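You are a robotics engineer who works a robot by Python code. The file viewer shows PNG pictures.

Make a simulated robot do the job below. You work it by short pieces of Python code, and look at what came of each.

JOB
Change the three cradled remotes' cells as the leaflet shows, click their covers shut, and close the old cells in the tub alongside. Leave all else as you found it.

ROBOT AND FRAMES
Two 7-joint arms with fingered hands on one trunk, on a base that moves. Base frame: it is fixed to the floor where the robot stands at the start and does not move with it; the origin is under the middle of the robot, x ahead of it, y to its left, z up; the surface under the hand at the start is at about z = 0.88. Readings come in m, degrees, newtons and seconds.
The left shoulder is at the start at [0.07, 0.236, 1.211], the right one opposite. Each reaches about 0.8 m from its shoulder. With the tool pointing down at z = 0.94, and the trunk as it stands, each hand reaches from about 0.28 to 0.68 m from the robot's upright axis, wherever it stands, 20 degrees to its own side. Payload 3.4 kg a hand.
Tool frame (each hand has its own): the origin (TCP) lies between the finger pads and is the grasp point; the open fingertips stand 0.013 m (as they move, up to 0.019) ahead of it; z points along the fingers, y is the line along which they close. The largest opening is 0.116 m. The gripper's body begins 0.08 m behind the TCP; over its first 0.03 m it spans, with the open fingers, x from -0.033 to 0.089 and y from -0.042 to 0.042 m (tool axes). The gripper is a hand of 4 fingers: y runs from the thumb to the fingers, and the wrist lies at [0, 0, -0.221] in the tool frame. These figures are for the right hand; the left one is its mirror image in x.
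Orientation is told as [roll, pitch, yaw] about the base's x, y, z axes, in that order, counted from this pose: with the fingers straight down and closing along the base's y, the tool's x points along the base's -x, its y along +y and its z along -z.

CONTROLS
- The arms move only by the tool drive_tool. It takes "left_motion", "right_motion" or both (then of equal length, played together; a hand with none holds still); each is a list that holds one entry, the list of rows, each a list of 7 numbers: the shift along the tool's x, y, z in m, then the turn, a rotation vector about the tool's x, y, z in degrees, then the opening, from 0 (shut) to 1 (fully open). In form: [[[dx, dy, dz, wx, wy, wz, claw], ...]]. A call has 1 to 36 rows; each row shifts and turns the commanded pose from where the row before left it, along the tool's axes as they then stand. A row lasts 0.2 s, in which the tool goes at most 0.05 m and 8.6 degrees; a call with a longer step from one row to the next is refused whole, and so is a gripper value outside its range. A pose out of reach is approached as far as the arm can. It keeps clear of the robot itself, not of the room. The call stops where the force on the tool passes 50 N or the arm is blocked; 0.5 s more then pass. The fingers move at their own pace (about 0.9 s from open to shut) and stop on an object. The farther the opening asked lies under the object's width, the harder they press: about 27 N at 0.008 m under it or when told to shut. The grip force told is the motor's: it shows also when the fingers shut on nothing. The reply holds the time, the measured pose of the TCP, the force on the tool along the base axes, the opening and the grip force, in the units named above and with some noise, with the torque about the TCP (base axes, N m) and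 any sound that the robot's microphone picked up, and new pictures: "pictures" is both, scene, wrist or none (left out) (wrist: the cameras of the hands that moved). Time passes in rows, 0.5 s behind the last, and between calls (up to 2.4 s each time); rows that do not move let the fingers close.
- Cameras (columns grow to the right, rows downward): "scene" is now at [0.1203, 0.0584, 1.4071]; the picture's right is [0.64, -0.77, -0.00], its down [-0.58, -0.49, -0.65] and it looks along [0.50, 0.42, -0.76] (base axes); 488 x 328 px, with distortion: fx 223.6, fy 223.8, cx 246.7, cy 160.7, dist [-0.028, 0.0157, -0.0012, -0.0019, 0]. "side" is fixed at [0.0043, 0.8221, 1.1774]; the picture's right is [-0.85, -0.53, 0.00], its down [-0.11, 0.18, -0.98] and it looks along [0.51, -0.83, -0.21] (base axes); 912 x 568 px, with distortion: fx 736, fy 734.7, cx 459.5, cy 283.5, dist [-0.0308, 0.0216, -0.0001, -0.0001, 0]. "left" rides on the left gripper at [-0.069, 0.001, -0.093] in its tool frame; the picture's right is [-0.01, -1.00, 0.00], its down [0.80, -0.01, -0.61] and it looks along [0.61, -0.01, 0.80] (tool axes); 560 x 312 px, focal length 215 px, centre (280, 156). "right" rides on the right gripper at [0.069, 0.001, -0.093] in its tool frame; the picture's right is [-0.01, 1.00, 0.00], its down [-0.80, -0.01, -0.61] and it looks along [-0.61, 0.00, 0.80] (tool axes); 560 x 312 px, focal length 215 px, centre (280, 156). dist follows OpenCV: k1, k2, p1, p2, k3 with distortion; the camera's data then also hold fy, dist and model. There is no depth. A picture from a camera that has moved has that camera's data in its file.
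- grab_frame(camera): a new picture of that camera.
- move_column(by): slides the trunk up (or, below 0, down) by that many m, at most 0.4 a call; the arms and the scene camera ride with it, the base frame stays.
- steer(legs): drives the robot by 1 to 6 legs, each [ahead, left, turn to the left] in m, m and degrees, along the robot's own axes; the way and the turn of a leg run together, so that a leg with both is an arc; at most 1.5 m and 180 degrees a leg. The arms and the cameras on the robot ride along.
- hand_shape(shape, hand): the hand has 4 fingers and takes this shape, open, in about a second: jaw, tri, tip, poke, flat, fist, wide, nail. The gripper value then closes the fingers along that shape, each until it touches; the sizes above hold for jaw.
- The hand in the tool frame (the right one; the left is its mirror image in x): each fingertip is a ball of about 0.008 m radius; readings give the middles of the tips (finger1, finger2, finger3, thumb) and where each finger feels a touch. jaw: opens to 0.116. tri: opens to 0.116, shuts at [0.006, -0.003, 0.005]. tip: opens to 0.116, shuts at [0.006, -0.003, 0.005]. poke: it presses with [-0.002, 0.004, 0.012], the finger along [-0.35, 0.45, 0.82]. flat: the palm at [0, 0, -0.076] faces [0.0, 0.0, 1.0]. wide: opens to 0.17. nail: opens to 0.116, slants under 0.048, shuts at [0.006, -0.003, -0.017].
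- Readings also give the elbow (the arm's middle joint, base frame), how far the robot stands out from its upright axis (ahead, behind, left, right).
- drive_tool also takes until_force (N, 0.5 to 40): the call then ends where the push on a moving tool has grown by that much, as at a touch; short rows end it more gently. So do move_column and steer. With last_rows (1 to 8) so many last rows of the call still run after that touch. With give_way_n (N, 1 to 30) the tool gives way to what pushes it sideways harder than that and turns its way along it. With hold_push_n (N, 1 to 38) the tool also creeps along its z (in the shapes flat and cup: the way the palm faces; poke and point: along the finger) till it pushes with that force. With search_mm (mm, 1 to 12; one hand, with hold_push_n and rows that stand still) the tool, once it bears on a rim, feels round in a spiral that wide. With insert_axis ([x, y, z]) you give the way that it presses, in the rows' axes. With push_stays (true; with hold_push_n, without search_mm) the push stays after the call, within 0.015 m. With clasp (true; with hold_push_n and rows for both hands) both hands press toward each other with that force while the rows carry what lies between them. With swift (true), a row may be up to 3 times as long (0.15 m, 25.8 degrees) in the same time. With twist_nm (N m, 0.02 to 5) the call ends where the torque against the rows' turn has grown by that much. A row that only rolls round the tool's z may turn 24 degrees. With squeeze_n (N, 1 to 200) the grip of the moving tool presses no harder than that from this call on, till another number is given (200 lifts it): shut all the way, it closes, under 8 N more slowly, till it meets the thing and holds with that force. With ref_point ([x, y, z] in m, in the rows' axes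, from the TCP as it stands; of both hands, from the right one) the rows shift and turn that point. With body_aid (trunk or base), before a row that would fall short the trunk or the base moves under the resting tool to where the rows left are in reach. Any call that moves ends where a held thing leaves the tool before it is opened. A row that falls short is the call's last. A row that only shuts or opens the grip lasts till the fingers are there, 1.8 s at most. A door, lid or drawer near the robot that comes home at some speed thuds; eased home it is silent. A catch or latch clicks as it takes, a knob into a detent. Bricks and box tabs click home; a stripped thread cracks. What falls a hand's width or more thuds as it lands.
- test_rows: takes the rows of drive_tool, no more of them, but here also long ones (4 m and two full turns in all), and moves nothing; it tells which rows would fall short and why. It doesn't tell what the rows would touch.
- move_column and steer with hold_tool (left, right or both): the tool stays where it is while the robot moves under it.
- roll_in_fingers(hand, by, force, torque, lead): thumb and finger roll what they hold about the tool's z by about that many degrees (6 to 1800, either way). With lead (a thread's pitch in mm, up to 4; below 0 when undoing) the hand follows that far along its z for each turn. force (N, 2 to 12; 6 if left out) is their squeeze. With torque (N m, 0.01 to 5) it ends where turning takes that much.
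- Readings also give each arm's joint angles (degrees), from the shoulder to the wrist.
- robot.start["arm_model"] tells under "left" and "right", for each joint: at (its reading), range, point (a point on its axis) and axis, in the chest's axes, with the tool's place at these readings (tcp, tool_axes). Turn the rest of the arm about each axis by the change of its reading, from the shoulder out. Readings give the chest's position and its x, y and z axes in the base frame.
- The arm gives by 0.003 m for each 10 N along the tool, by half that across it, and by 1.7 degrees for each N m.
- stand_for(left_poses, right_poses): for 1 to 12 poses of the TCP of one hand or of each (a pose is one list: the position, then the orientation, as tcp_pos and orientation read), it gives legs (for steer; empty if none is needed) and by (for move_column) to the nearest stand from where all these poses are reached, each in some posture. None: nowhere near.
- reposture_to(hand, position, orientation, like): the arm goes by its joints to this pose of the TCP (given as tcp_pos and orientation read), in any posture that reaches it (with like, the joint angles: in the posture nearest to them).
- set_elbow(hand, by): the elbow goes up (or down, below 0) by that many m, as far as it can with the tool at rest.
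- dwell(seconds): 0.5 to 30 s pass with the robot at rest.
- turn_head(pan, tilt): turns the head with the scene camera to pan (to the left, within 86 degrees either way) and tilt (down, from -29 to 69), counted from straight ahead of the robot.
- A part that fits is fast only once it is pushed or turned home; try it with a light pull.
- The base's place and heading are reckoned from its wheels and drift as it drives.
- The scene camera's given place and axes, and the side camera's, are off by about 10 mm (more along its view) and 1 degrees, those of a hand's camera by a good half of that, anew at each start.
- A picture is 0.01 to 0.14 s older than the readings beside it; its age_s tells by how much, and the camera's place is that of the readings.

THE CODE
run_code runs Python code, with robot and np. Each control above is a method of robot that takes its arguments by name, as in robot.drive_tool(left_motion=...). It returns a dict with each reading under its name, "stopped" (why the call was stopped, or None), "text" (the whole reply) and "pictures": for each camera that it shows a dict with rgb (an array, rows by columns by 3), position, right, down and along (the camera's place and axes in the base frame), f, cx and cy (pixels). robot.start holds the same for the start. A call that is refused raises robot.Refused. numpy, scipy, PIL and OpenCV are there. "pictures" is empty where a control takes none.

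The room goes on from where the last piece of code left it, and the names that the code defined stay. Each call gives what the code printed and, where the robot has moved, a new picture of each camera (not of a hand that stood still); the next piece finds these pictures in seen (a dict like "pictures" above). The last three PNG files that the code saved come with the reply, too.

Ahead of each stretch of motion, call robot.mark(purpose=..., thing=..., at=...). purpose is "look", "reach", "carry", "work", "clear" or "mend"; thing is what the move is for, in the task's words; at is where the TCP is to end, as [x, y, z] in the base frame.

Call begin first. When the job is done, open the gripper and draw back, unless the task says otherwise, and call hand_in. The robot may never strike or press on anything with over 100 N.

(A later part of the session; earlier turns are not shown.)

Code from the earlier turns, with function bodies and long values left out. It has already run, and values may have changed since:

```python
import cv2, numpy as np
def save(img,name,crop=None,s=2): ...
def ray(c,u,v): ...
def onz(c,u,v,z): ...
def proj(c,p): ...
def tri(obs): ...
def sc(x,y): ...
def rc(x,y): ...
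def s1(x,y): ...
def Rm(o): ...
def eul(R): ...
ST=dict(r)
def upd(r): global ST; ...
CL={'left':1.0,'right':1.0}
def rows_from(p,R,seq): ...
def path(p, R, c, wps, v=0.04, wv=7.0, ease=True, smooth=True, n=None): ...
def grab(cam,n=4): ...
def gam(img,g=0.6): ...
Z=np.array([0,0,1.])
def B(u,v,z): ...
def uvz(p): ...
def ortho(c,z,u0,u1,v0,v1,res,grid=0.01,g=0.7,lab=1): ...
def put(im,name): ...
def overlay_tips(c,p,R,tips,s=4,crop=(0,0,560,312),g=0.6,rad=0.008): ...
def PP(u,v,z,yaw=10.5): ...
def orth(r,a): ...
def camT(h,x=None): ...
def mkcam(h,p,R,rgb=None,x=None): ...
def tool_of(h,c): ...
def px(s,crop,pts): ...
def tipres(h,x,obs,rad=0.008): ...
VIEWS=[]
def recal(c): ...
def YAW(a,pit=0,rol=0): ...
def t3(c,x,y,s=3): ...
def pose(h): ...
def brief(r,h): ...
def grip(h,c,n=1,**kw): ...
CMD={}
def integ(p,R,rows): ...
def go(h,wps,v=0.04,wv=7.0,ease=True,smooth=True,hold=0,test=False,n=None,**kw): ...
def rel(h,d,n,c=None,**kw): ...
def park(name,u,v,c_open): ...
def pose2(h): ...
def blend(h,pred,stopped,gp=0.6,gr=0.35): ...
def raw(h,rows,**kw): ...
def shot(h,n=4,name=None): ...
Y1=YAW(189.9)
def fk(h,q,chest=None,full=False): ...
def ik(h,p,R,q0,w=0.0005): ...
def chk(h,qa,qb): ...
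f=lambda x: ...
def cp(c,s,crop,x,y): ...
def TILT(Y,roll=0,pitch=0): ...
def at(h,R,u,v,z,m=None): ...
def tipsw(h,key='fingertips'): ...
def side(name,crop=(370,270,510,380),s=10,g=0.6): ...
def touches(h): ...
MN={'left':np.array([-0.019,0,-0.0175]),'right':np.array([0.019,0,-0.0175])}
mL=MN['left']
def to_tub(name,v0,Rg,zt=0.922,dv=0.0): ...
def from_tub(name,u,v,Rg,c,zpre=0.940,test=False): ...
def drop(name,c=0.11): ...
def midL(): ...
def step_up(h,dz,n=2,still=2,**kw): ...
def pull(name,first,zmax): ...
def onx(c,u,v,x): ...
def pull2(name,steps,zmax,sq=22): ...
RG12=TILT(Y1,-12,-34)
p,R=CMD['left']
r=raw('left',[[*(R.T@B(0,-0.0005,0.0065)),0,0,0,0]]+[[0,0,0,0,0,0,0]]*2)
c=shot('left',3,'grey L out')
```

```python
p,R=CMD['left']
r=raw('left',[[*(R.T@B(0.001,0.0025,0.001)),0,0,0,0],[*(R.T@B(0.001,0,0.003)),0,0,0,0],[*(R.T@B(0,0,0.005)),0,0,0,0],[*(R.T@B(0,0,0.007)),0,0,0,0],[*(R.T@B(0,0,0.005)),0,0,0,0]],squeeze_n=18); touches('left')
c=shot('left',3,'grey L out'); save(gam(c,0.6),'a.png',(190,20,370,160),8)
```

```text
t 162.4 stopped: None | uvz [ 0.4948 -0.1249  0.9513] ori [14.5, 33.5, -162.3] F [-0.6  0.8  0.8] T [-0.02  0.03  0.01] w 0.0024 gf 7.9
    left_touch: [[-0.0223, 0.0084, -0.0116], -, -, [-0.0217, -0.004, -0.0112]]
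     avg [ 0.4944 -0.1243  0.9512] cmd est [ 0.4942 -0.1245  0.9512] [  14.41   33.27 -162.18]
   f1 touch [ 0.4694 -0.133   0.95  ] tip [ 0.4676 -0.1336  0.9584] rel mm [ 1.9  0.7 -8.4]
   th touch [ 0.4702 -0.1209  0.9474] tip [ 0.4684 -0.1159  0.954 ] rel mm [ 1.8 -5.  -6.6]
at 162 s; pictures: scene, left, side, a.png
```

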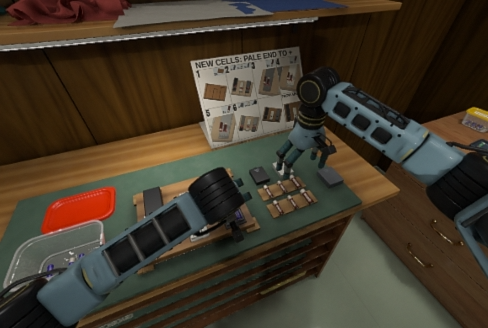

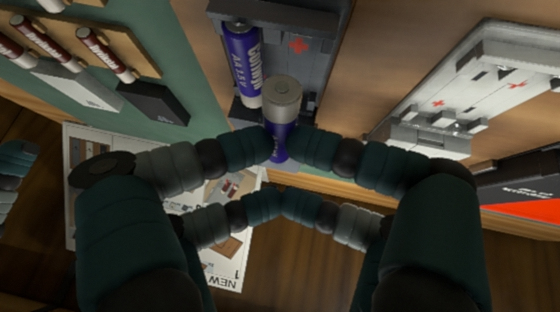

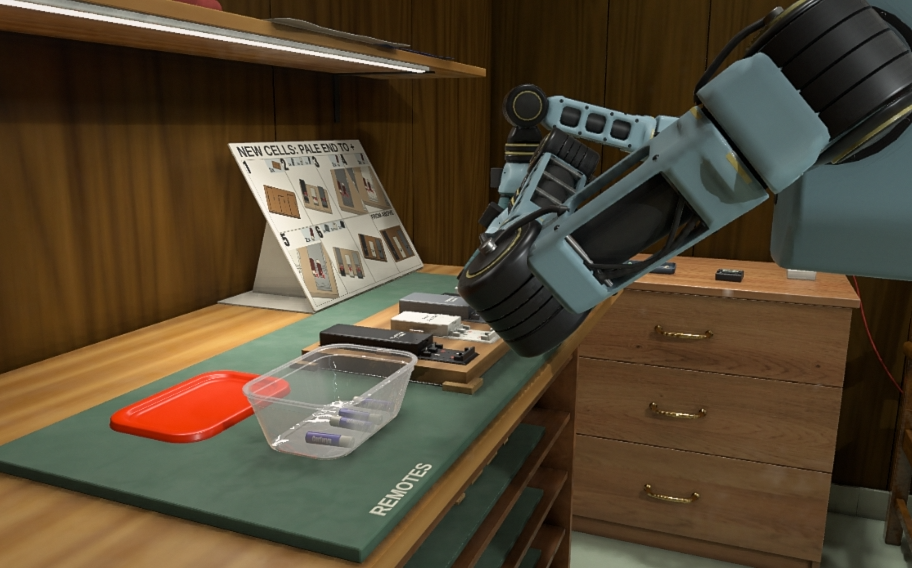

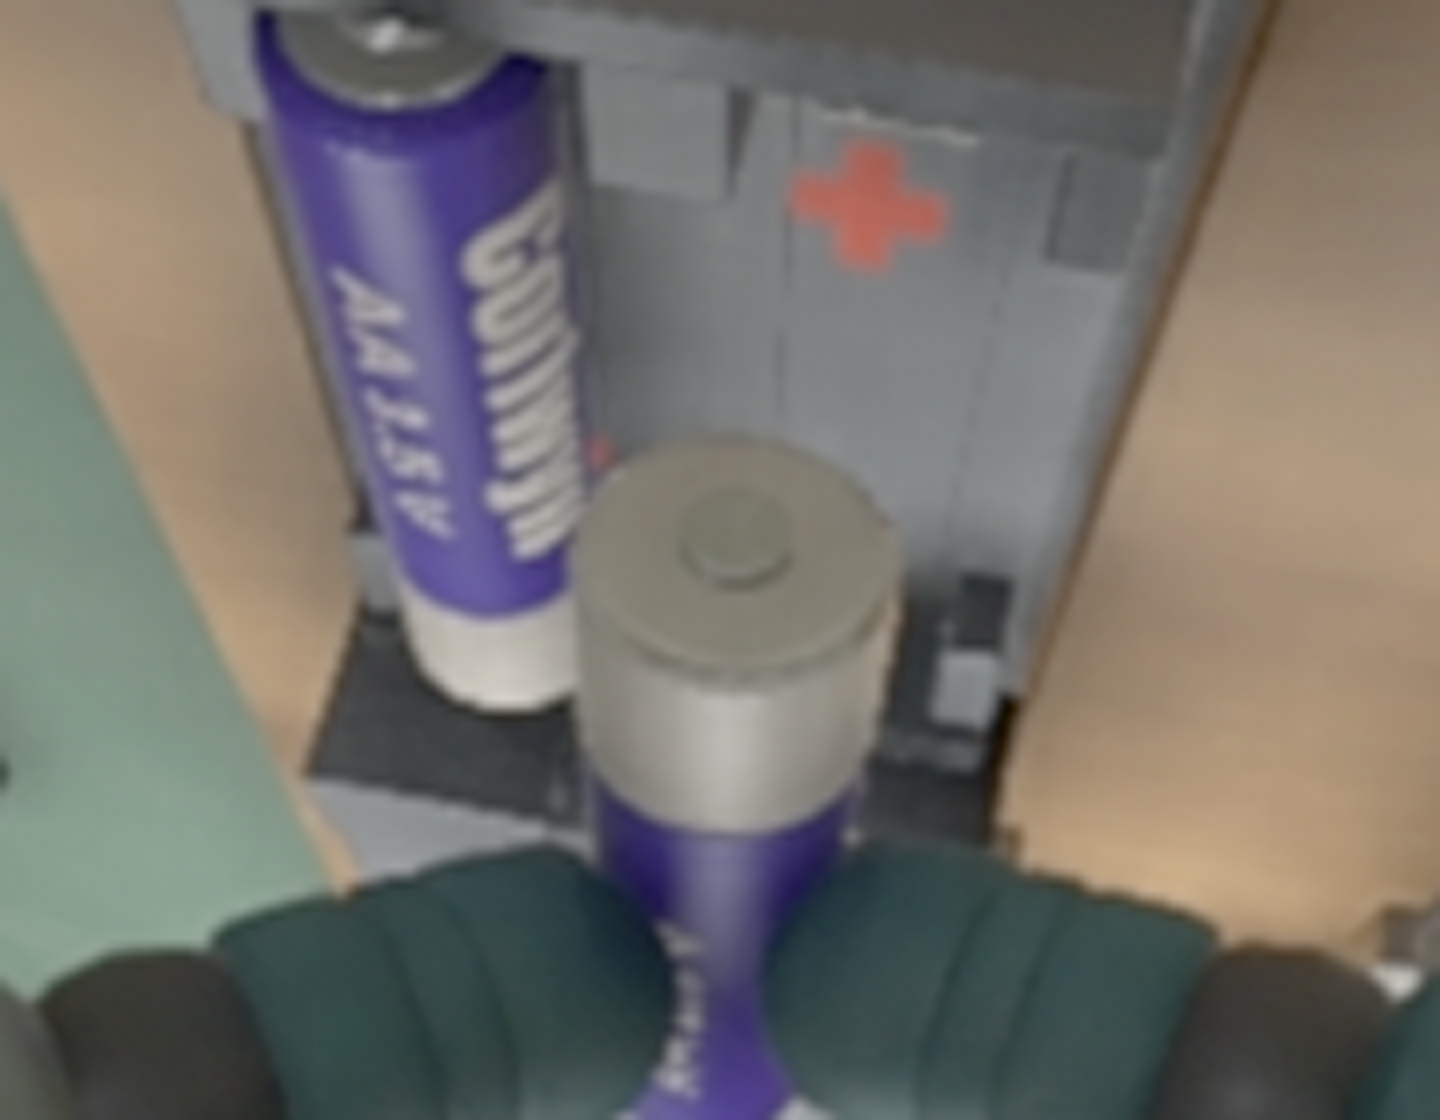

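```python
r=to_tub('old cell, grey remote left',-0.124,RG12,zt=0.932,dv=0.006)
RG34=TILT(Y1,0,-34)
if not r['stopped']:
    drop('old cell, grey remote left',0.15)
    c=shot('left',3,'in tub'); save(gam(c,0.8),'a.png',None,2)
    t=from_tub('',0.4665,-0.147,RG34,0.15,zpre=0.923,test=True)
    if 'every row' not in t['text']:
        RG34=TILT(Y1,-6,-34); t=from_tub('',0.4665,-0.147,RG34,0.15,zpre=0.923,test=True)
    if 'every row' in t['text']:
        r=from_tub('old cell, grey remote right',0.4665,-0.146,RG34,0.15,zpre=0.945)
        print(tipsw('left'),ST['left_joint angles'],uvz(ST['left_elbow']))
        c=shot('left',4,'over grey R')
        put(ortho(c,0.9228,0.425,0.515,-0.19,-0.09,0.0001,grid=0.005,lab=2,g=0.7),'b.png')
```

```text
t 166.2 stopped: None | uvz [0.5106 0.2403 0.9168] ori [0.1, 8.1, -170.2] F [-0.1 -0.2  0.3] T [-0.   -0.01  0.02] w 0.0008 gf 7.7
    left_touch: [[-0.0221, 0.0083, -0.0111], -, -, [-0.0221, -0.0054, -0.0106]]
     avg [0.5104 0.2403 0.9171] cmd est [0.5107 0.2402 0.9171] [   0.01    8.   -170.15]
   f1 touch [0.4869 0.2321 0.925 ] tip [0.4886 0.2296 0.9335] rel mm [-1.6  2.5 -8.5]
   th touch [0.487  0.2458 0.9245] tip [0.489  0.2479 0.9326] rel mm [-2.  -2.1 -8.2]
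t 167.4 stopped: None | uvz [0.5106 0.2402 0.9169] ori [0.2, 8.1, -170.2] F [-0.2  0.7 -1. ] T [-0.01 -0.02 -0.01] w 0.017 gf 0.1
     avg [0.5104 0.2402 0.9172] cmd est [0.5106 0.2402 0.9172] [   0.01    8.   -170.16]
16 rows every row is in reach
left fingertips at the last pose, as now bent (base frame): [[0.488, -0.082, 0.922], [0.518, -0.076, 0.945], [0.513, -0.044, 0.945], [0.482, -0.05, 0.923]]
t 171.6 stopped: None | uvz [ 0.4936 -0.1457  0.9412] ori [0.0, 34.1, -169.9] F [ 0.2  0.3 -0.4] T [ 0.03 -0.01  0.03] w 0.0172 gf 0.2
     avg [ 0.4932 -0.1455  0.9408] cmd est [ 0.4929 -0.1457  0.9409] [  -0.02   34.02 -170.03]
[[ 0.4682 -0.1624  0.9442]
 [ 0.4992 -0.1615  0.966 ]
 [ 0.4991 -0.1284  0.9668]
 [ 0.4674 -0.1303  0.9452]] [55.2, -0.8, -70.0, 88.6, -162.0, 101.9, 169.3] [0.3333 0.151  1.0596]
at 172 s; pictures: scene, left, side, a.png, b.png
```

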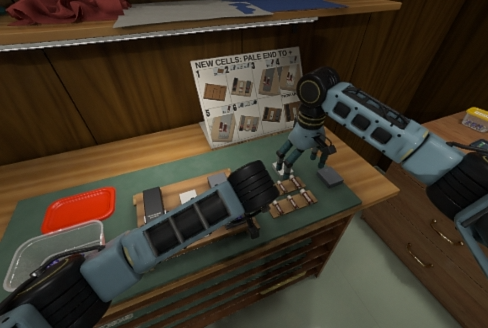

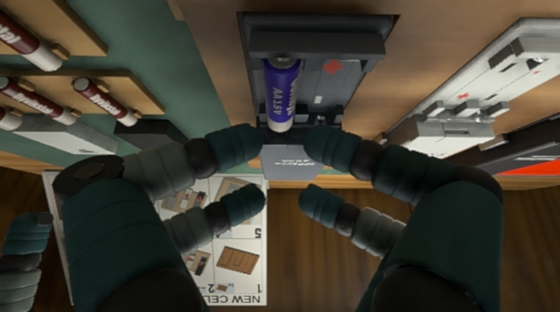

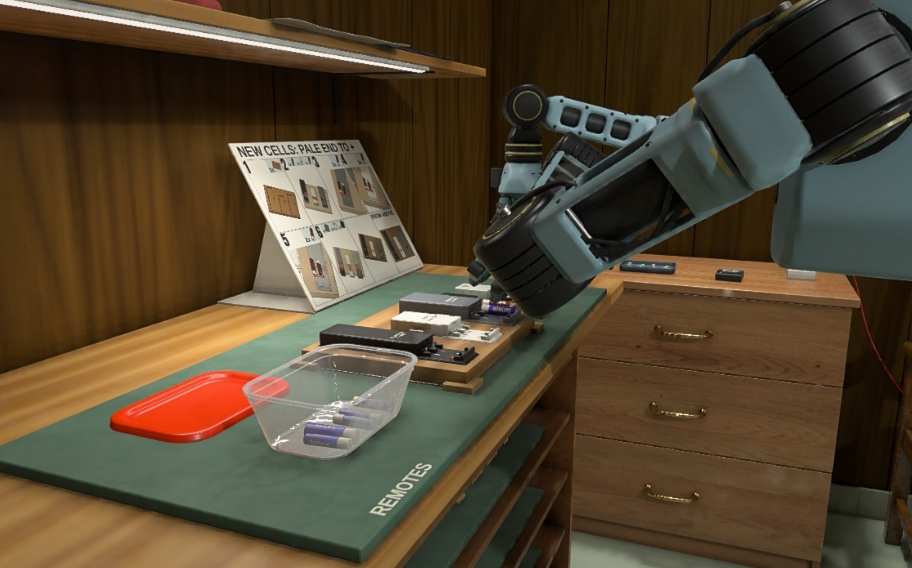

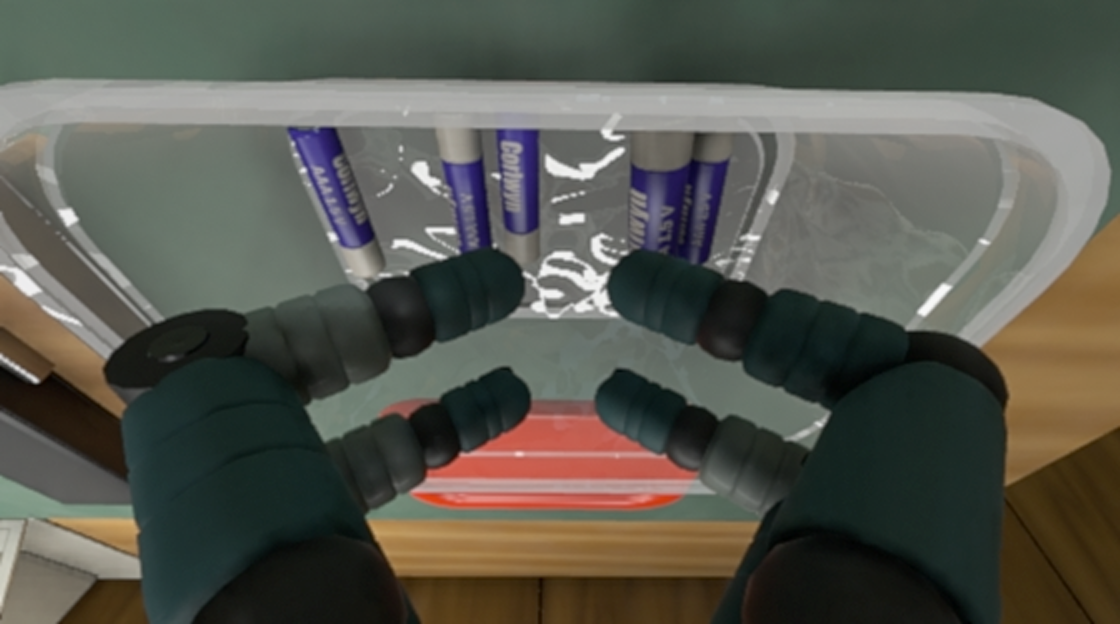

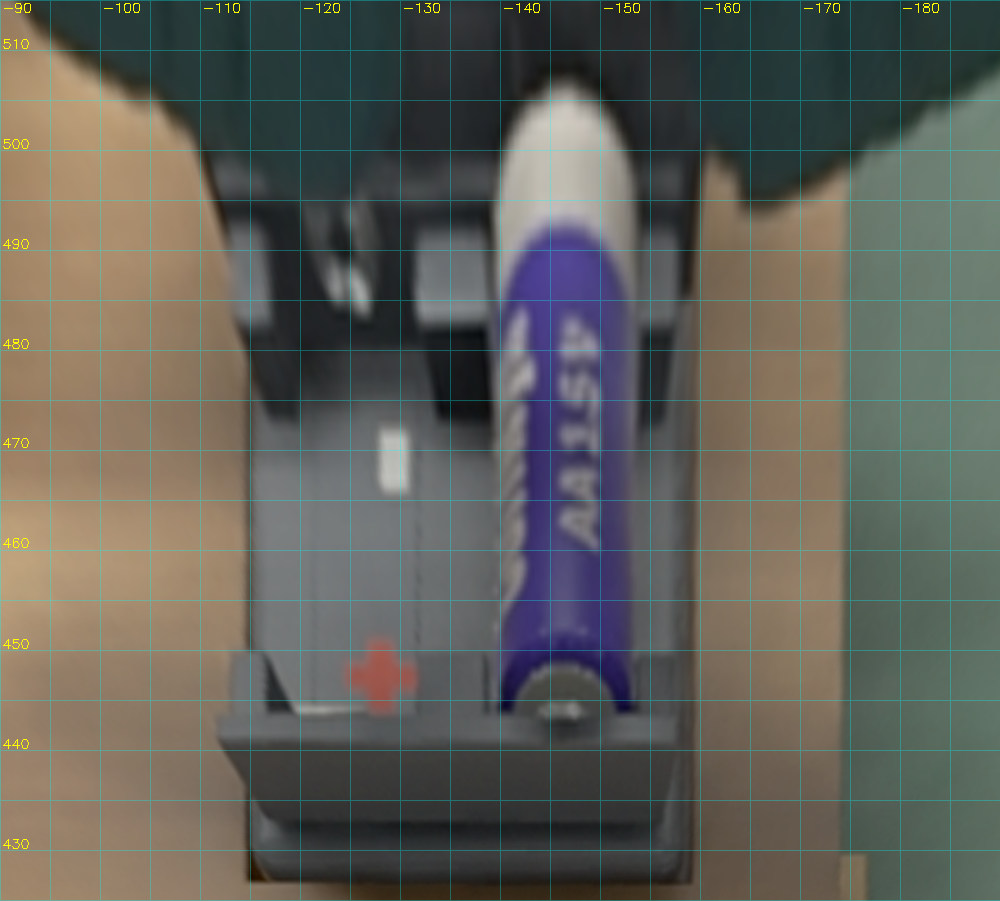

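```python
print(CL, {h:uvz(CMD[h][0]) for h in CMD})
print(MN)
```

```text
{'left': 0.15, 'right': 0.8} {'left': array([ 0.4929, -0.1457,  0.9409]), 'right': array([ 0.4987, -0.3445,  0.9853])}
{'left': array([-0.019 ,  0.    , -0.0175]), 'right': array([ 0.019 ,  0.    , -0.0175])}
at 172 s; pictures: none, as the robot has not moved
```

```python
c=shot('left',4,'over grey right')
put(ortho(c,0.9228,0.43,0.51,-0.18,-0.10,0.0001,0.005,0.7,2),'a.png'); save(gam(c,0.7),'b.png',None,2)
print(tipsw('left'))
```

```text
[[ 0.4682 -0.1624  0.9442]
 [ 0.4992 -0.1615  0.966 ]
 [ 0.4991 -0.1284  0.9668]
 [ 0.4674 -0.1303  0.9452]]
at 172 s; pictures: a.png, b.png
```

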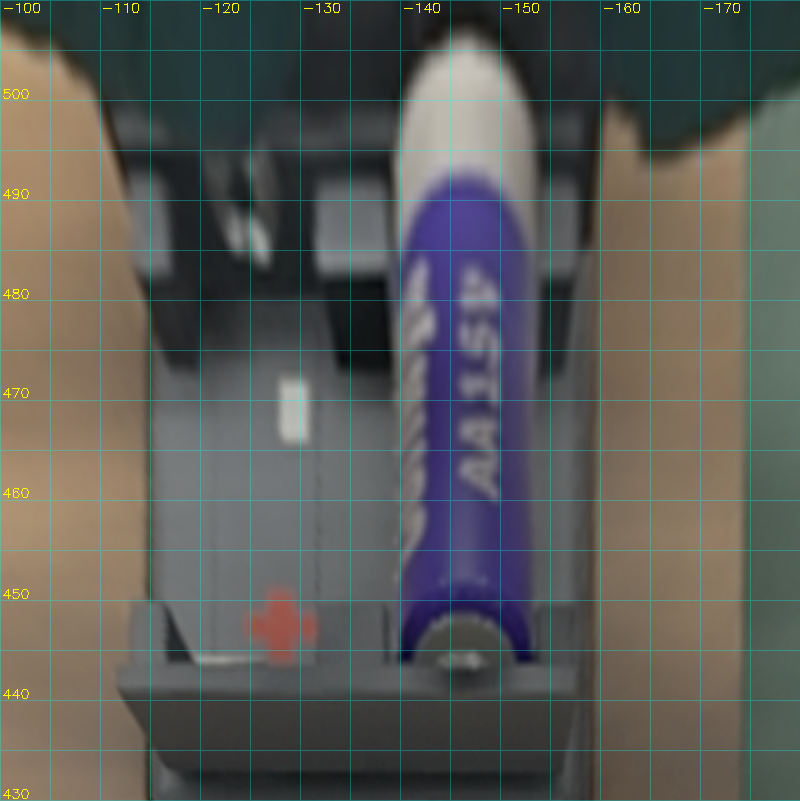

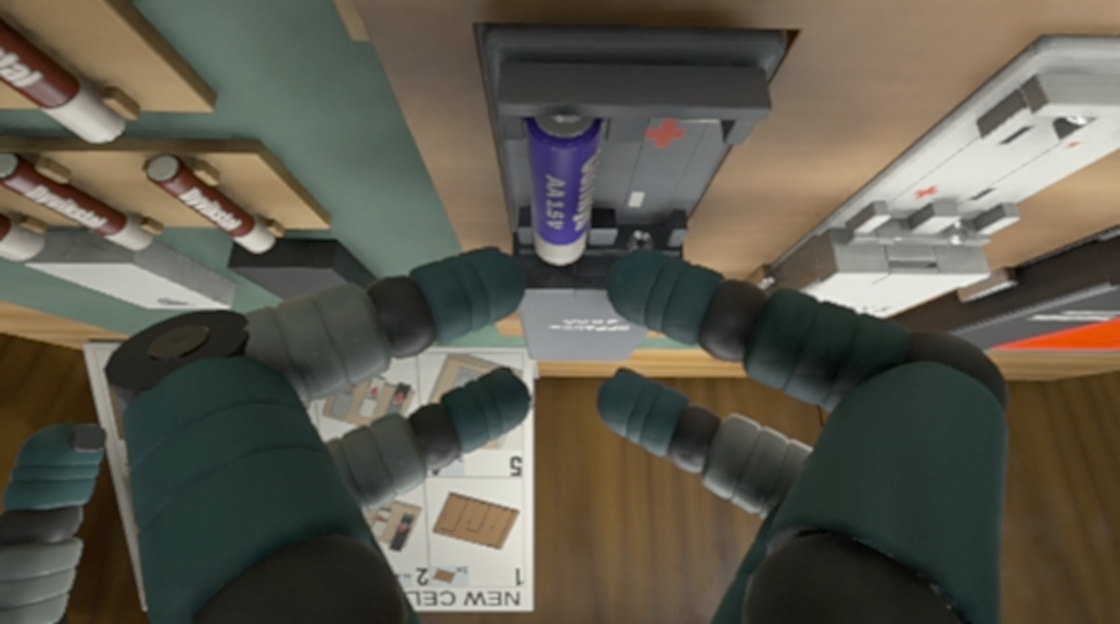

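```python
robot.mark(purpose='reach',thing='old cell, grey remote right',at=at('left',RG34,0.4665,-0.1465,0.9235,mL).tolist())
r=go('left',[(at('left',RG34,0.4665,-0.1465,0.9238,mL),RG34,0.15)],n=4)
print(tipsw('left')); touches('left')
c=shot('left',3); save(gam(c,0.7),'b.png',(180,0,400,220),4)
```

```text
t 172.7 stopped: None | uvz [ 0.4912 -0.1477  0.9212] ori [0.0, 34.1, -169.9] F [0.8 0.1 1. ] T [-0.02  0.04  0.02] w 0.0172 gf 0.1
    left_touch: [[-0.0231, 0.0141, -0.0086], -, -, -]
     avg [ 0.491  -0.1473  0.9213] cmd est [ 0.4916 -0.1468  0.9205] [  -0.02   34.02 -170.03]
[[ 0.4653 -0.1636  0.9256]
 [ 0.4969 -0.1633  0.9465]
 [ 0.4969 -0.1302  0.9473]
 [ 0.4652 -0.1321  0.9256]]
   f1 touch [ 0.4671 -0.1615  0.9154] tip [ 0.4653 -0.1636  0.9256] rel mm [  1.8   2.1 -10.1]
at 173 s; pictures: scene, left, side, b.png
```

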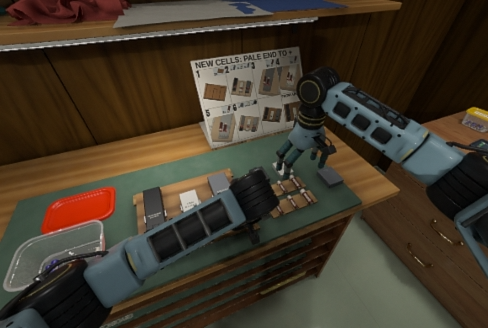

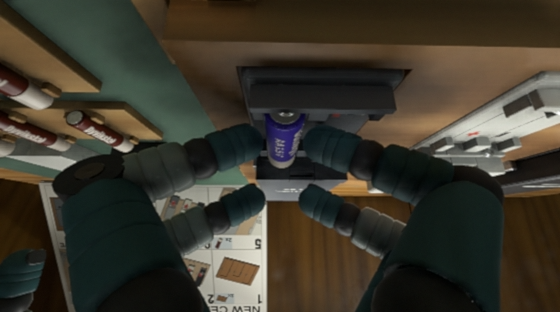

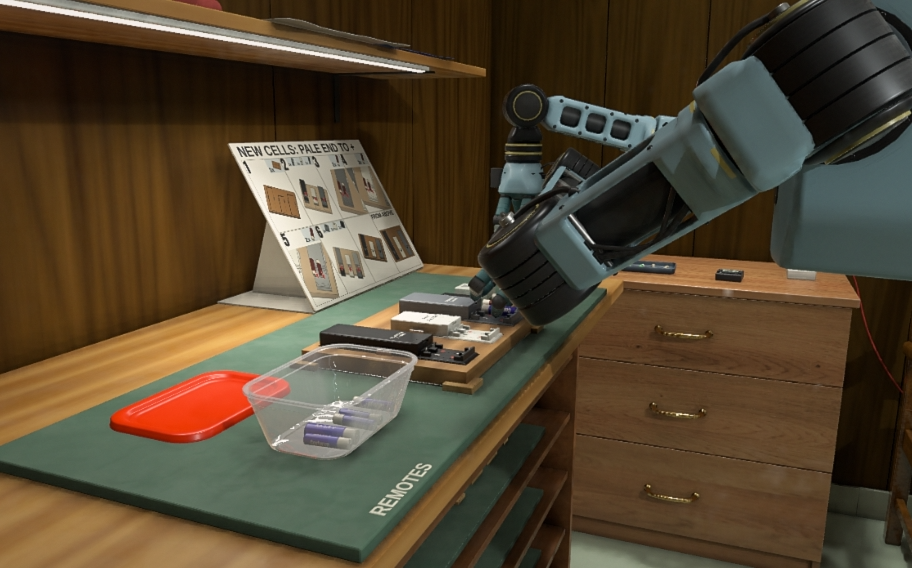

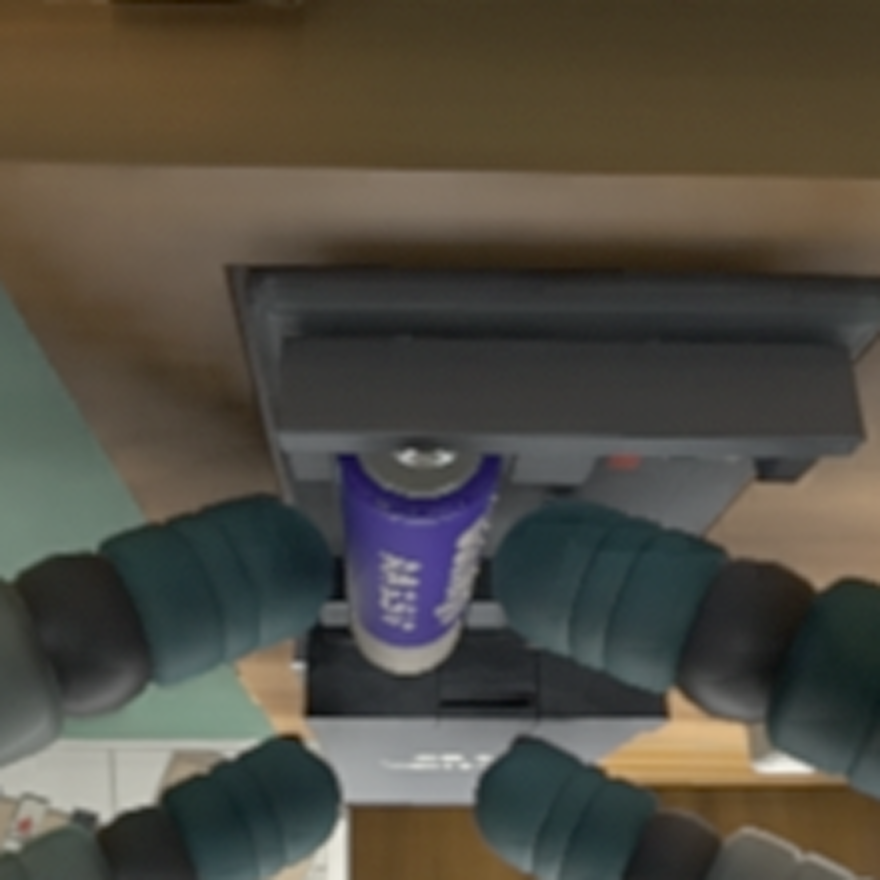

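```python
ok=pull2('old cell, grey remote right',[(0,0.003),(0,0.0065)],0.936,sq=200)
print(ok); print(tipsw('left'))
c=shot('left',3); save(gam(c,0.7),'b.png',(180,0,400,220),4)
```

```text
t 173.8 stopped: None | uvz [ 0.4908 -0.1478  0.9211] ori [0.0, 34.0, -169.9] F [-0.4  0.1  1.3] T [-0.03  0.02  0.03] w 0.0074 gf 23.3
    left_touch: [[-0.0203, 0.0091, -0.0127], -, -, [-0.021, -0.0083, -0.0139]]
     avg [ 0.4906 -0.1477  0.9205] cmd est [ 0.4914 -0.147   0.9205] [  -0.02   34.01 -170.01]
   f1 touch [ 0.4667 -0.1569  0.9197] tip [ 0.4646 -0.1617  0.9243] rel mm [ 2.1  4.8 -4.6]
   th touch [ 0.4653 -0.1395  0.9203] tip [ 0.465  -0.1334  0.9252] rel mm [ 0.3 -6.1 -4.9]
t 175.2 stopped: None | uvz [ 0.4917 -0.1475  0.9241] ori [-0.1, 34.1, -169.9] F [ 1.2 -1.2  1.4] T [-0.   -0.01  0.08] w 0.0049 gf 16.6
    left_touch: [[-0.0197, 0.0055, -0.0169], -, -, [-0.0191, -0.0061, -0.0165]]
     avg [ 0.4914 -0.1475  0.9238] cmd est [ 0.4914 -0.1472  0.9236] [  -0.04   34.03 -169.95]
   f1 touch [ 0.4656 -0.1531  0.9267] tip [ 0.4649 -0.1579  0.9287] rel mm [ 0.7  4.8 -1.9]
   th touch [ 0.4663 -0.1415  0.9268] tip [ 0.4639 -0.1374  0.9289] rel mm [ 2.3 -4.1 -2.2]
['left_mean force: [1.13, -1.16, -1.02]']
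t 176.4 stopped: None | uvz [ 0.4909 -0.1467  0.9289] ori [0.0, 34.1, -169.9] F [-0.5 -0.  -3.5] T [ 0.01 -0.07  0.03] w 0.0037 gf 27.1
    left_touch: [[-0.021, 0.0059, -0.0107], -, -, [-0.0207, -0.0073, -0.0122]]
     avg [ 0.491  -0.1474  0.9285] cmd est [ 0.4914 -0.1472  0.9301] [  -0.04   34.03 -169.95]
   f1 touch [ 0.4677 -0.1534  0.9256] tip [ 0.4647 -0.1572  0.9339] rel mm [ 2.9  3.8 -8.3]
   th touch [ 0.467  -0.1402  0.927 ] tip [ 0.4647 -0.1371  0.9335] rel mm [ 2.4 -3.1 -6.5]
['left_mean force: [-1.14, -0.08, -3.7]']
False
[[ 0.4647 -0.1572  0.9339]
 [ 0.4958 -0.153   0.9545]
 [ 0.4965 -0.1418  0.9553]
 [ 0.4647 -0.1371  0.9335]]
at 176 s; pictures: scene, left, side, b.png
```

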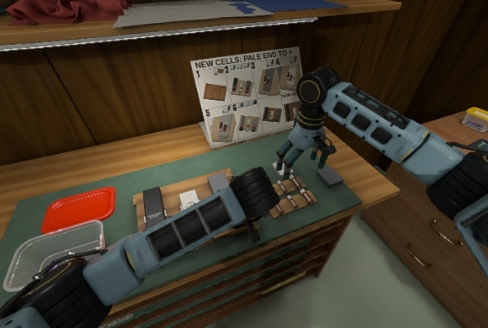

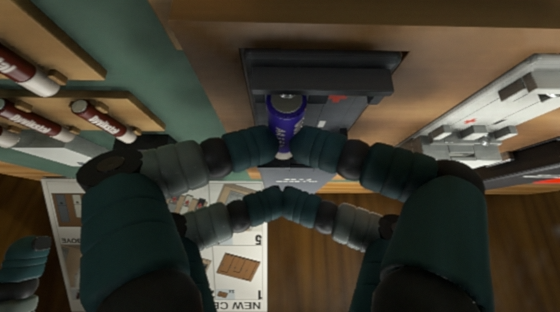

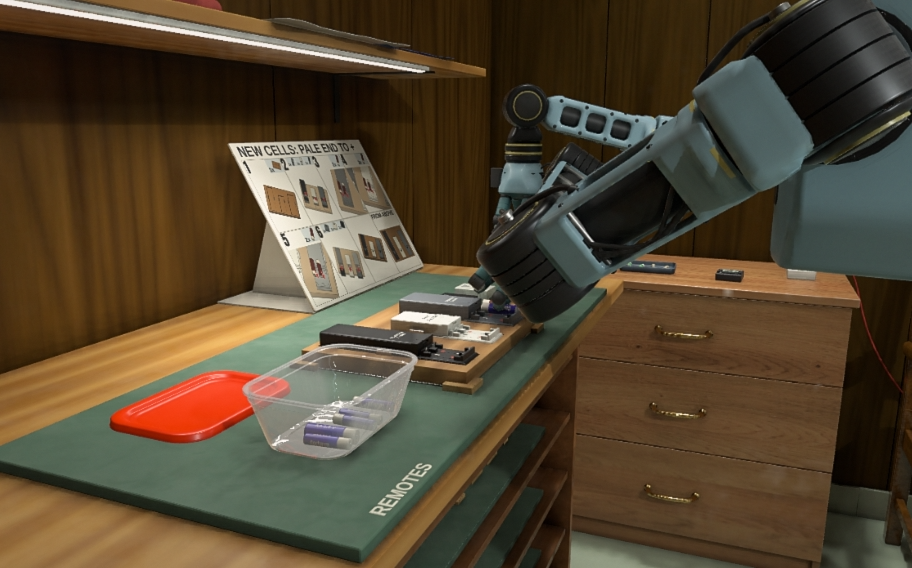

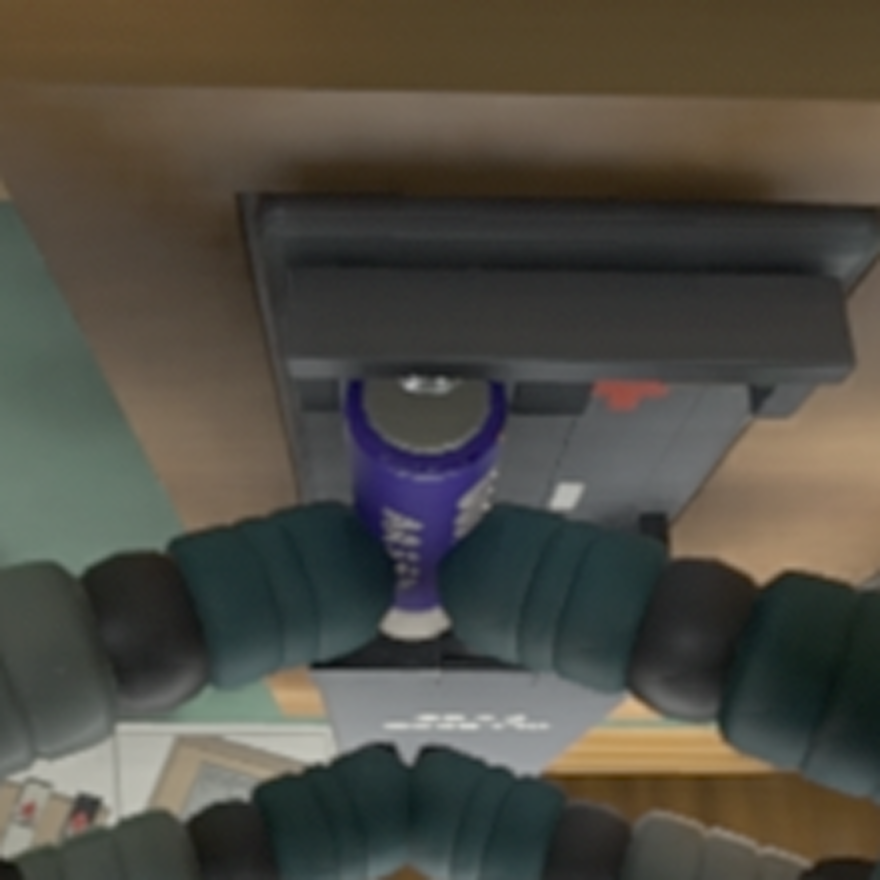

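```python
r=step_up('left',0.004,n=1,still=2); touches('left'); print(tipsw('left'))
c=shot('left',3); save(gam(c,0.7),'b.png',(180,0,400,220),4)
```

```text
t 177.4 stopped: None | uvz [ 0.4927 -0.1481  0.9338] ori [0.0, 34.0, -169.9] F [ 0.1  0.1 -0.1] T [ 0.01 -0.05  0.  ] w 0.0028 gf 12.6
    left_touch: [[-0.0214, 0.0055, -0.0107], -, -, [-0.0208, -0.0071, -0.0123]]
    heard: pop
     avg [ 0.4916 -0.1475  0.9343] cmd est [ 0.4915 -0.1473  0.9342] [  -0.04   34.02 -169.91]
   f1 touch [ 0.4679 -0.1531  0.9312] tip [ 0.4664 -0.1566  0.9389] rel mm [ 1.5  3.5 -7.6]
   th touch [ 0.4674 -0.1405  0.9329] tip [ 0.4656 -0.1377  0.9381] rel mm [ 1.8 -2.8 -5.2]
[[ 0.4664 -0.1566  0.9389]
 [ 0.4977 -0.1522  0.9593]
 [ 0.497  -0.1426  0.9602]
 [ 0.4656 -0.1377  0.9381]]
at 177 s; pictures: scene, left, side, b.png
```

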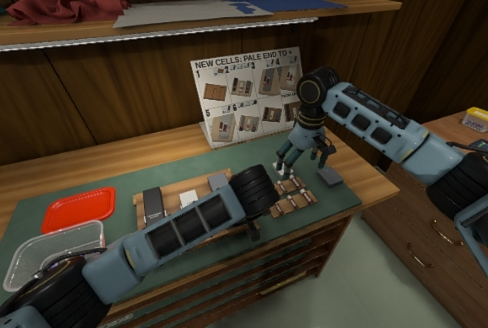

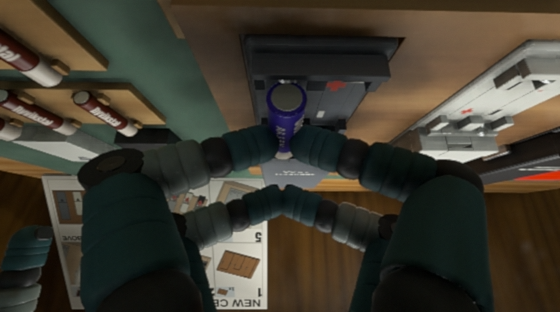

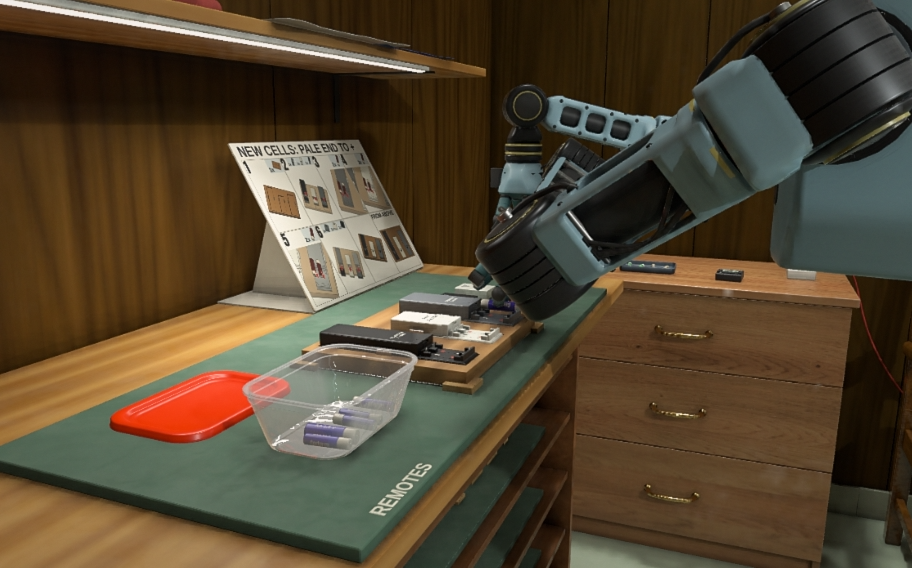

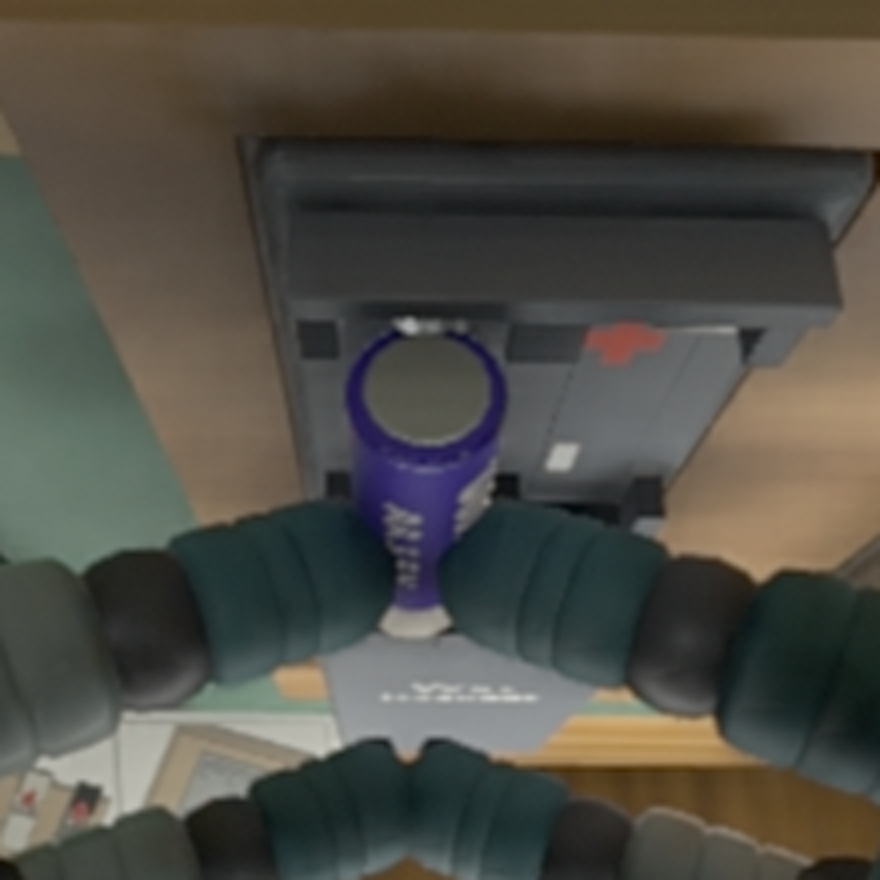

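```python
r=to_tub('old cell, grey remote right',-0.147,RG34,zt=0.932,dv=0)
c=shot('left',3); save(gam(c,0.7),'b.png',None,2)
side('s.png',(230,330,430,470),5)
```

```text
t 181.5 stopped: None | uvz [0.5114 0.2337 0.9172] ori [0.2, 8.2, -170.4] F [-0.6  0.  -0.5] T [-0.02 -0.03  0.  ] w 0.0008 gf 12.5
    left_touch: [[-0.0224, 0.0067, -0.0098], -, -, [-0.0218, -0.0056, -0.0121]]
     avg [0.5111 0.2341 0.9165] cmd est [0.5112 0.2341 0.9168] [   0.06    8.06 -170.2 ]
   f1 touch [0.4875 0.2276 0.9231] tip [0.4903 0.2253 0.9316] rel mm [-2.8  2.3 -8.6]
   th touch [0.4879 0.2399 0.9254] tip [0.4906 0.2435 0.9309] rel mm [-2.8 -3.6 -5.5]
at 181 s; pictures: scene, left, side, b.png, s.png
```

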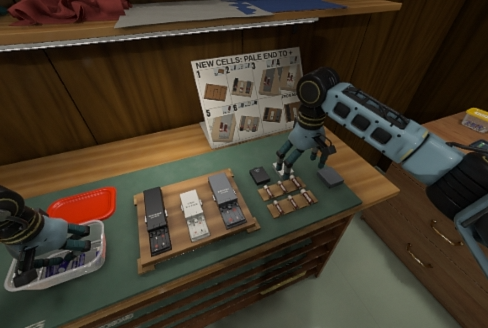

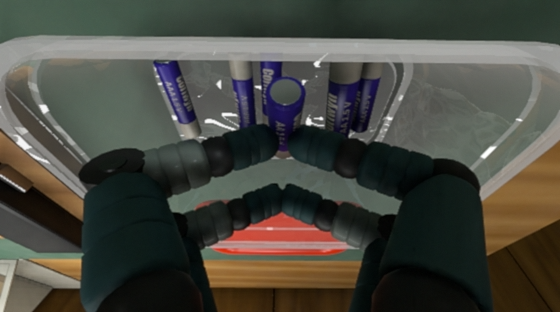

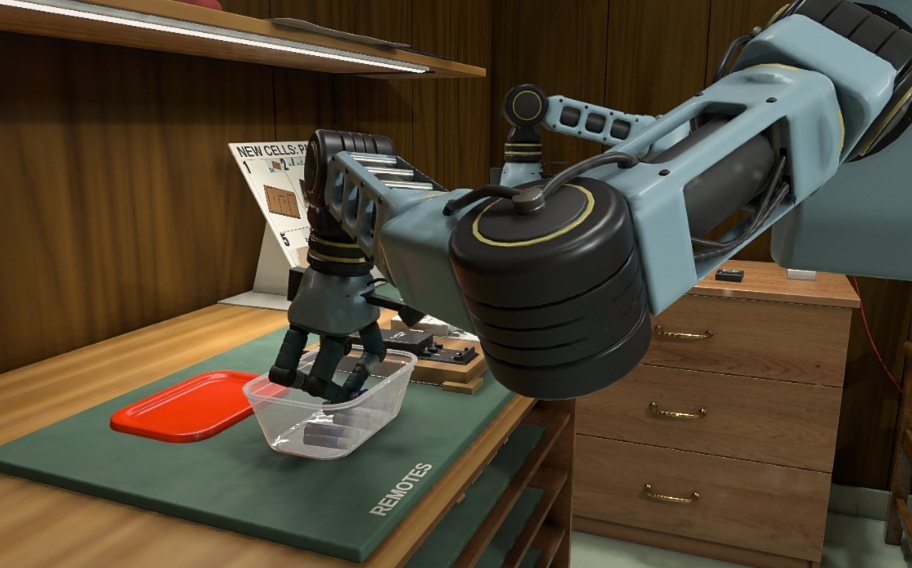

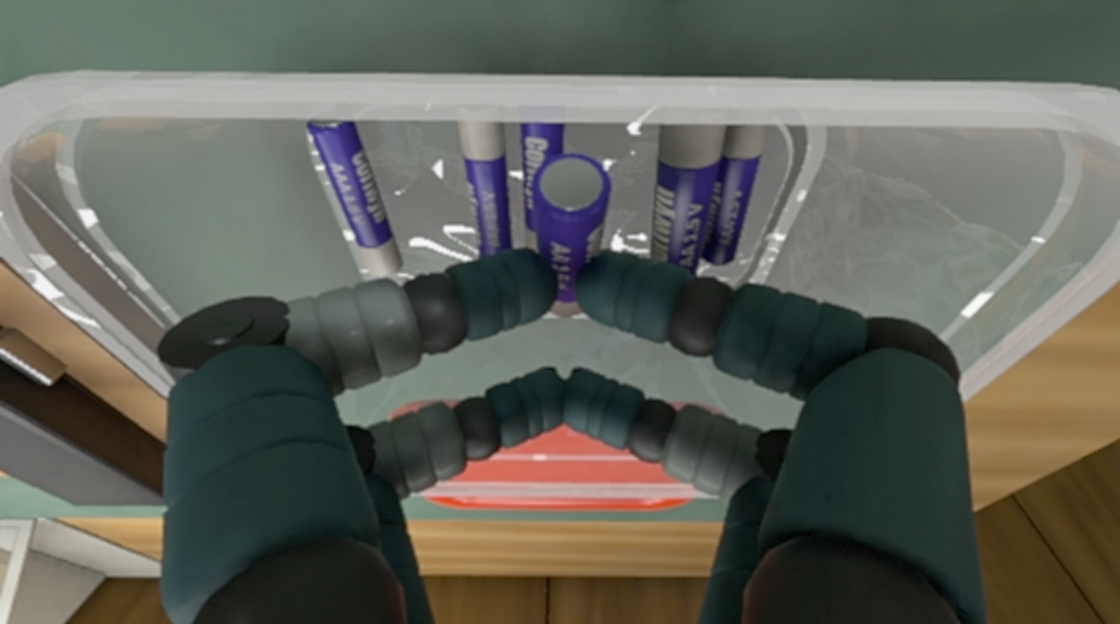

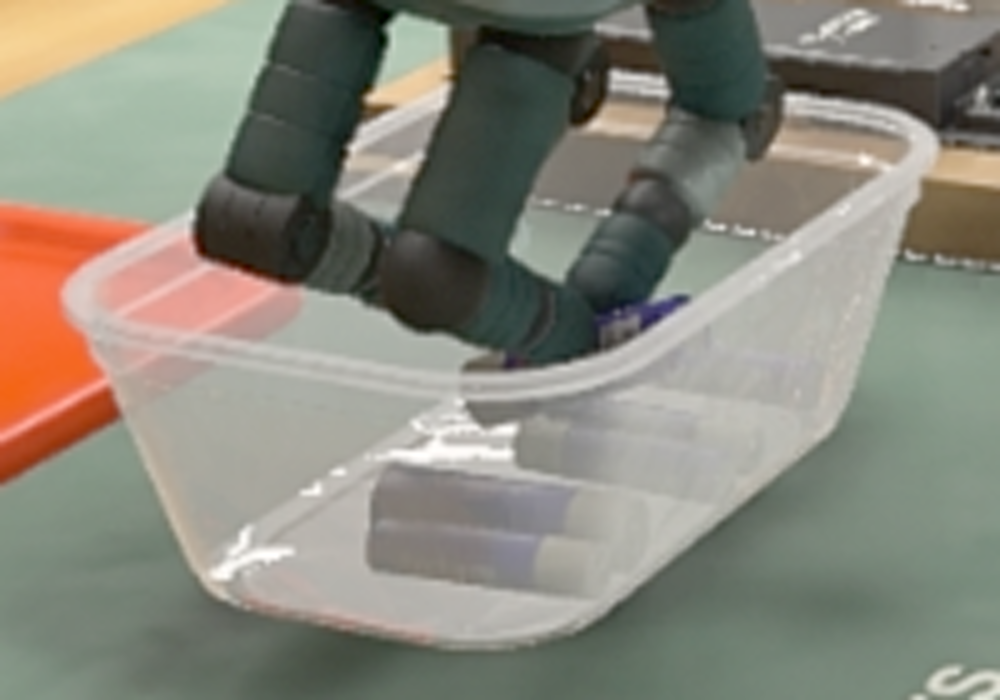

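```python
drop('old cell, grey remote right',0.15)
c=shot('left',3,'six in tub'); save(gam(c,0.7),'b.png',None,2)
S3=grab('scene',6); SD3=grab('side',4)
for h in ('left','right'):
    print(h,[(j['range']) for j in robot.start['arm_model'][h]['joints']] if 'joints' in robot.start['arm_model'][h] else robot.start['arm_model'][h])
print([(i,v['name'],uvz(v['position']).round(3).tolist()) for i,v in enumerate(VIEWS) if v['name']])
```

```text
t 182.6 stopped: None | uvz [0.5114 0.2336 0.9174] ori [0.3, 8.2, -170.4] F [-0.5  0.6  0.1] T [-0.01  0.01  0.02] w 0.0174 gf 0.1
     avg [0.5111 0.234  0.9167] cmd est [0.5112 0.2341 0.9167] [   0.07    8.08 -170.22]
left {'at': [-10.35, 87.69, 36.89, 110.3, -82.61, 115.57, -69.02], 'range': [[-66.0, 170.0], [-23.0, 147.0], [-147.0, 147.0], [2.0, 144.0], [-164.0, 164.0], [-115.0, 115.0], [-172.0, 172.0]], 'point': [[0.0671, 0.1672, 0.0005], [0.0671, 0.2341, 0.0006], [0.0665, 0.3161, -0.0025], [0.0907, 0.5081, 0.0031], [0.181, 0.5036, 0.0487], [0.3545, 0.4367, 0.1382], [0.3547, 0.4368, 0.0832]], 'axis': [[0.0, -1.0, -0.0016], [0.9842, 0.0003, -0.1772], [0.0072, -0.9992, 0.0381], [0.4491, -0.0308, -0.8929], [-0.8404, 0.3246, -0.4339], [0.3584, 0.9335, 0.0041], [-0.0039, -0.0028, 1.0]], 'slides': [False, False, False, False, False, False, False], 'tcp': [0.3554, 0.4373, -0.0832], 'tool_axes': [[-1.0, 0.0005, -0.0039], [0.0005, 1.0, 0.0029], [0.0039, 0.0028, -1.0]]}
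right {'at': [71.97, 6.77, -58.5, 83.6, 66.6, -115.32, -23.62], 'range': [[-66.0, 170.0], [-23.0, 147.0], [-147.0, 147.0], [2.0, 144.0], [-164.0, 164.0], [-115.0, 115.0], [-172.0, 172.0]], 'point': [[0.0671, -0.1712, 0.0], [0.0671, -0.2381, -0.0001], [0.1446, -0.2477, -0.0252], [0.3329, -0.2459, -0.0702], [0.3939, -0.1716, -0.0385], [0.4682, -0.0008, 0.0504], [0.4684, -0.0007, -0.0046]], 'axis': [[0.0, -1.0, -0.0016], [-0.3071, 0.0016, -0.9517], [0.945, -0.1174, -0.3052], [0.2032, -0.5202, 0.8295], [0.3598, 0.8276, 0.4309], [0.9164, -0.4002, 0.0032], [0.0044, 0.002, -1.0]], 'slides': [False, False, False, False, False, False, False], 'tcp': [0.4692, -0.0004, -0.171], 'tool_axes': [[-1.0, -0.0005, -0.0044], [-0.0005, 1.0, 0.002], [0.0044, 0.002, -1.0]]}
[(0, 'over grey', [0.396, -0.136, 1.08]), (1, 'at grey', [0.395, -0.132, 1.023]), (2, 'grey pulled', [0.385, -0.132, 1.024]), (3, 'grey lifted', [0.38, -0.132, 1.061]), (4, 'grey over mat', [0.417, -0.456, 1.006]), (6, 'grey parked', [0.416, -0.456, 1.001]), (7, 'over white', [0.393, -0.041, 1.058]), (8, 'at white', [0.392, -0.04, 1.023]), (9, 'white gripped', [0.393, -0.041, 1.023]), (10, 'white pulled', [0.379, -0.041, 1.023]), (11, 'white over mat', [0.505, -0.343, 1.005]), (12, 'white parked', [0.505, -0.342, 1.001]), (13, 'over black', [0.392, 0.052, 1.057]), (14, 'at black', [0.393, 0.051, 1.026]), (15, 'black gripped', [0.39, 0.049, 1.025]), (16, 'black pulled', [0.377, 0.051, 1.024]), (17, 'black over mat', [0.506, -0.26, 1.007]), (18, 'black parked', [0.506, -0.261, 1.003]), (19, 'over trays', [0.424, -0.34, 1.082]), (20, 'nail open', [0.499, 0.36, 1.218]), (21, 'left above', [0.394, 0.098, 1.121]), (22, 'left over tub edge', [0.389, 0.17, 1.142]), (23, 'nail 0.18 over black', [0.401, 0.05, 1.035]), (24, 'pre black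 L', [0.38, 0.068, 1.017]), (25, 'down black L', [0.379, 0.069, 1.006]), (26, 'pinched black L', [0.379, 0.067, 1.006]), (27, 'lift black L', [0.379, 0.069, 1.007]), (28, 'pressed black L', [0.378, 0.056, 1.007]), (29, 'pinched2 black L', [0.379, 0.069, 1.002]), (30, 'lift2 black L', [0.378, 0.068, 1.005]), (31, 'lift3 black L', [0.378, 0.067, 1.007]), (32, 'thumb pair over black L', [0.383, 0.061, 0.976]), (33, 'thumb pinch black L', [0.383, 0.062, 0.963]), (34, 'thumb lift black L', [0.382, 0.061, 0.97]), (35, 'black L out', [0.382, 0.061, 0.985]), (36, 'in tub', [0.428, 0.233, 0.989]), (37, 'over black R', [0.383, 0.035, 0.98]), (38, 'black R out', [0.384, 0.033, 0.983]), (39, 'in tub', [0.428, 0.225, 0.99]), (40, 'over white L', [0.383, -0.03, 0.98]), (41, 'white L out', [0.383, -0.028, 0.969]), (42, 'white L out', [0.382, -0.029, 0.984]), (43, 'in tub', [0.428, 0.242, 0.996]), (44, 'over white R', [0.382, -0.052, 0.978]), (45, 'white R out', [0.383, -0.049, 0.982]), (46, 'in tub', [0.43, 0.233, 0.995]), (47, 'over grey L', [0.381, -0.116, 0.977]), (48, 'grey L out', [0.381, -0.117, 0.966]), (49, 'grey L again', [0.382, -0.117, 0.97]), (50, 'grey L out', [0.384, -0.119, 0.964]), (51, 'grey L out', [0.384, -0.118, 0.987]), (52, 'in tub', [0.428, 0.239, 0.998]), (53, 'over grey R', [0.383, -0.148, 0.977]), (54, 'over grey right', [0.383, -0.148, 0.977]), (59, 'six in tub', [0.428, 0.233, 0.997])]
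at 183 s; pictures: scene, left, side, b.png
```

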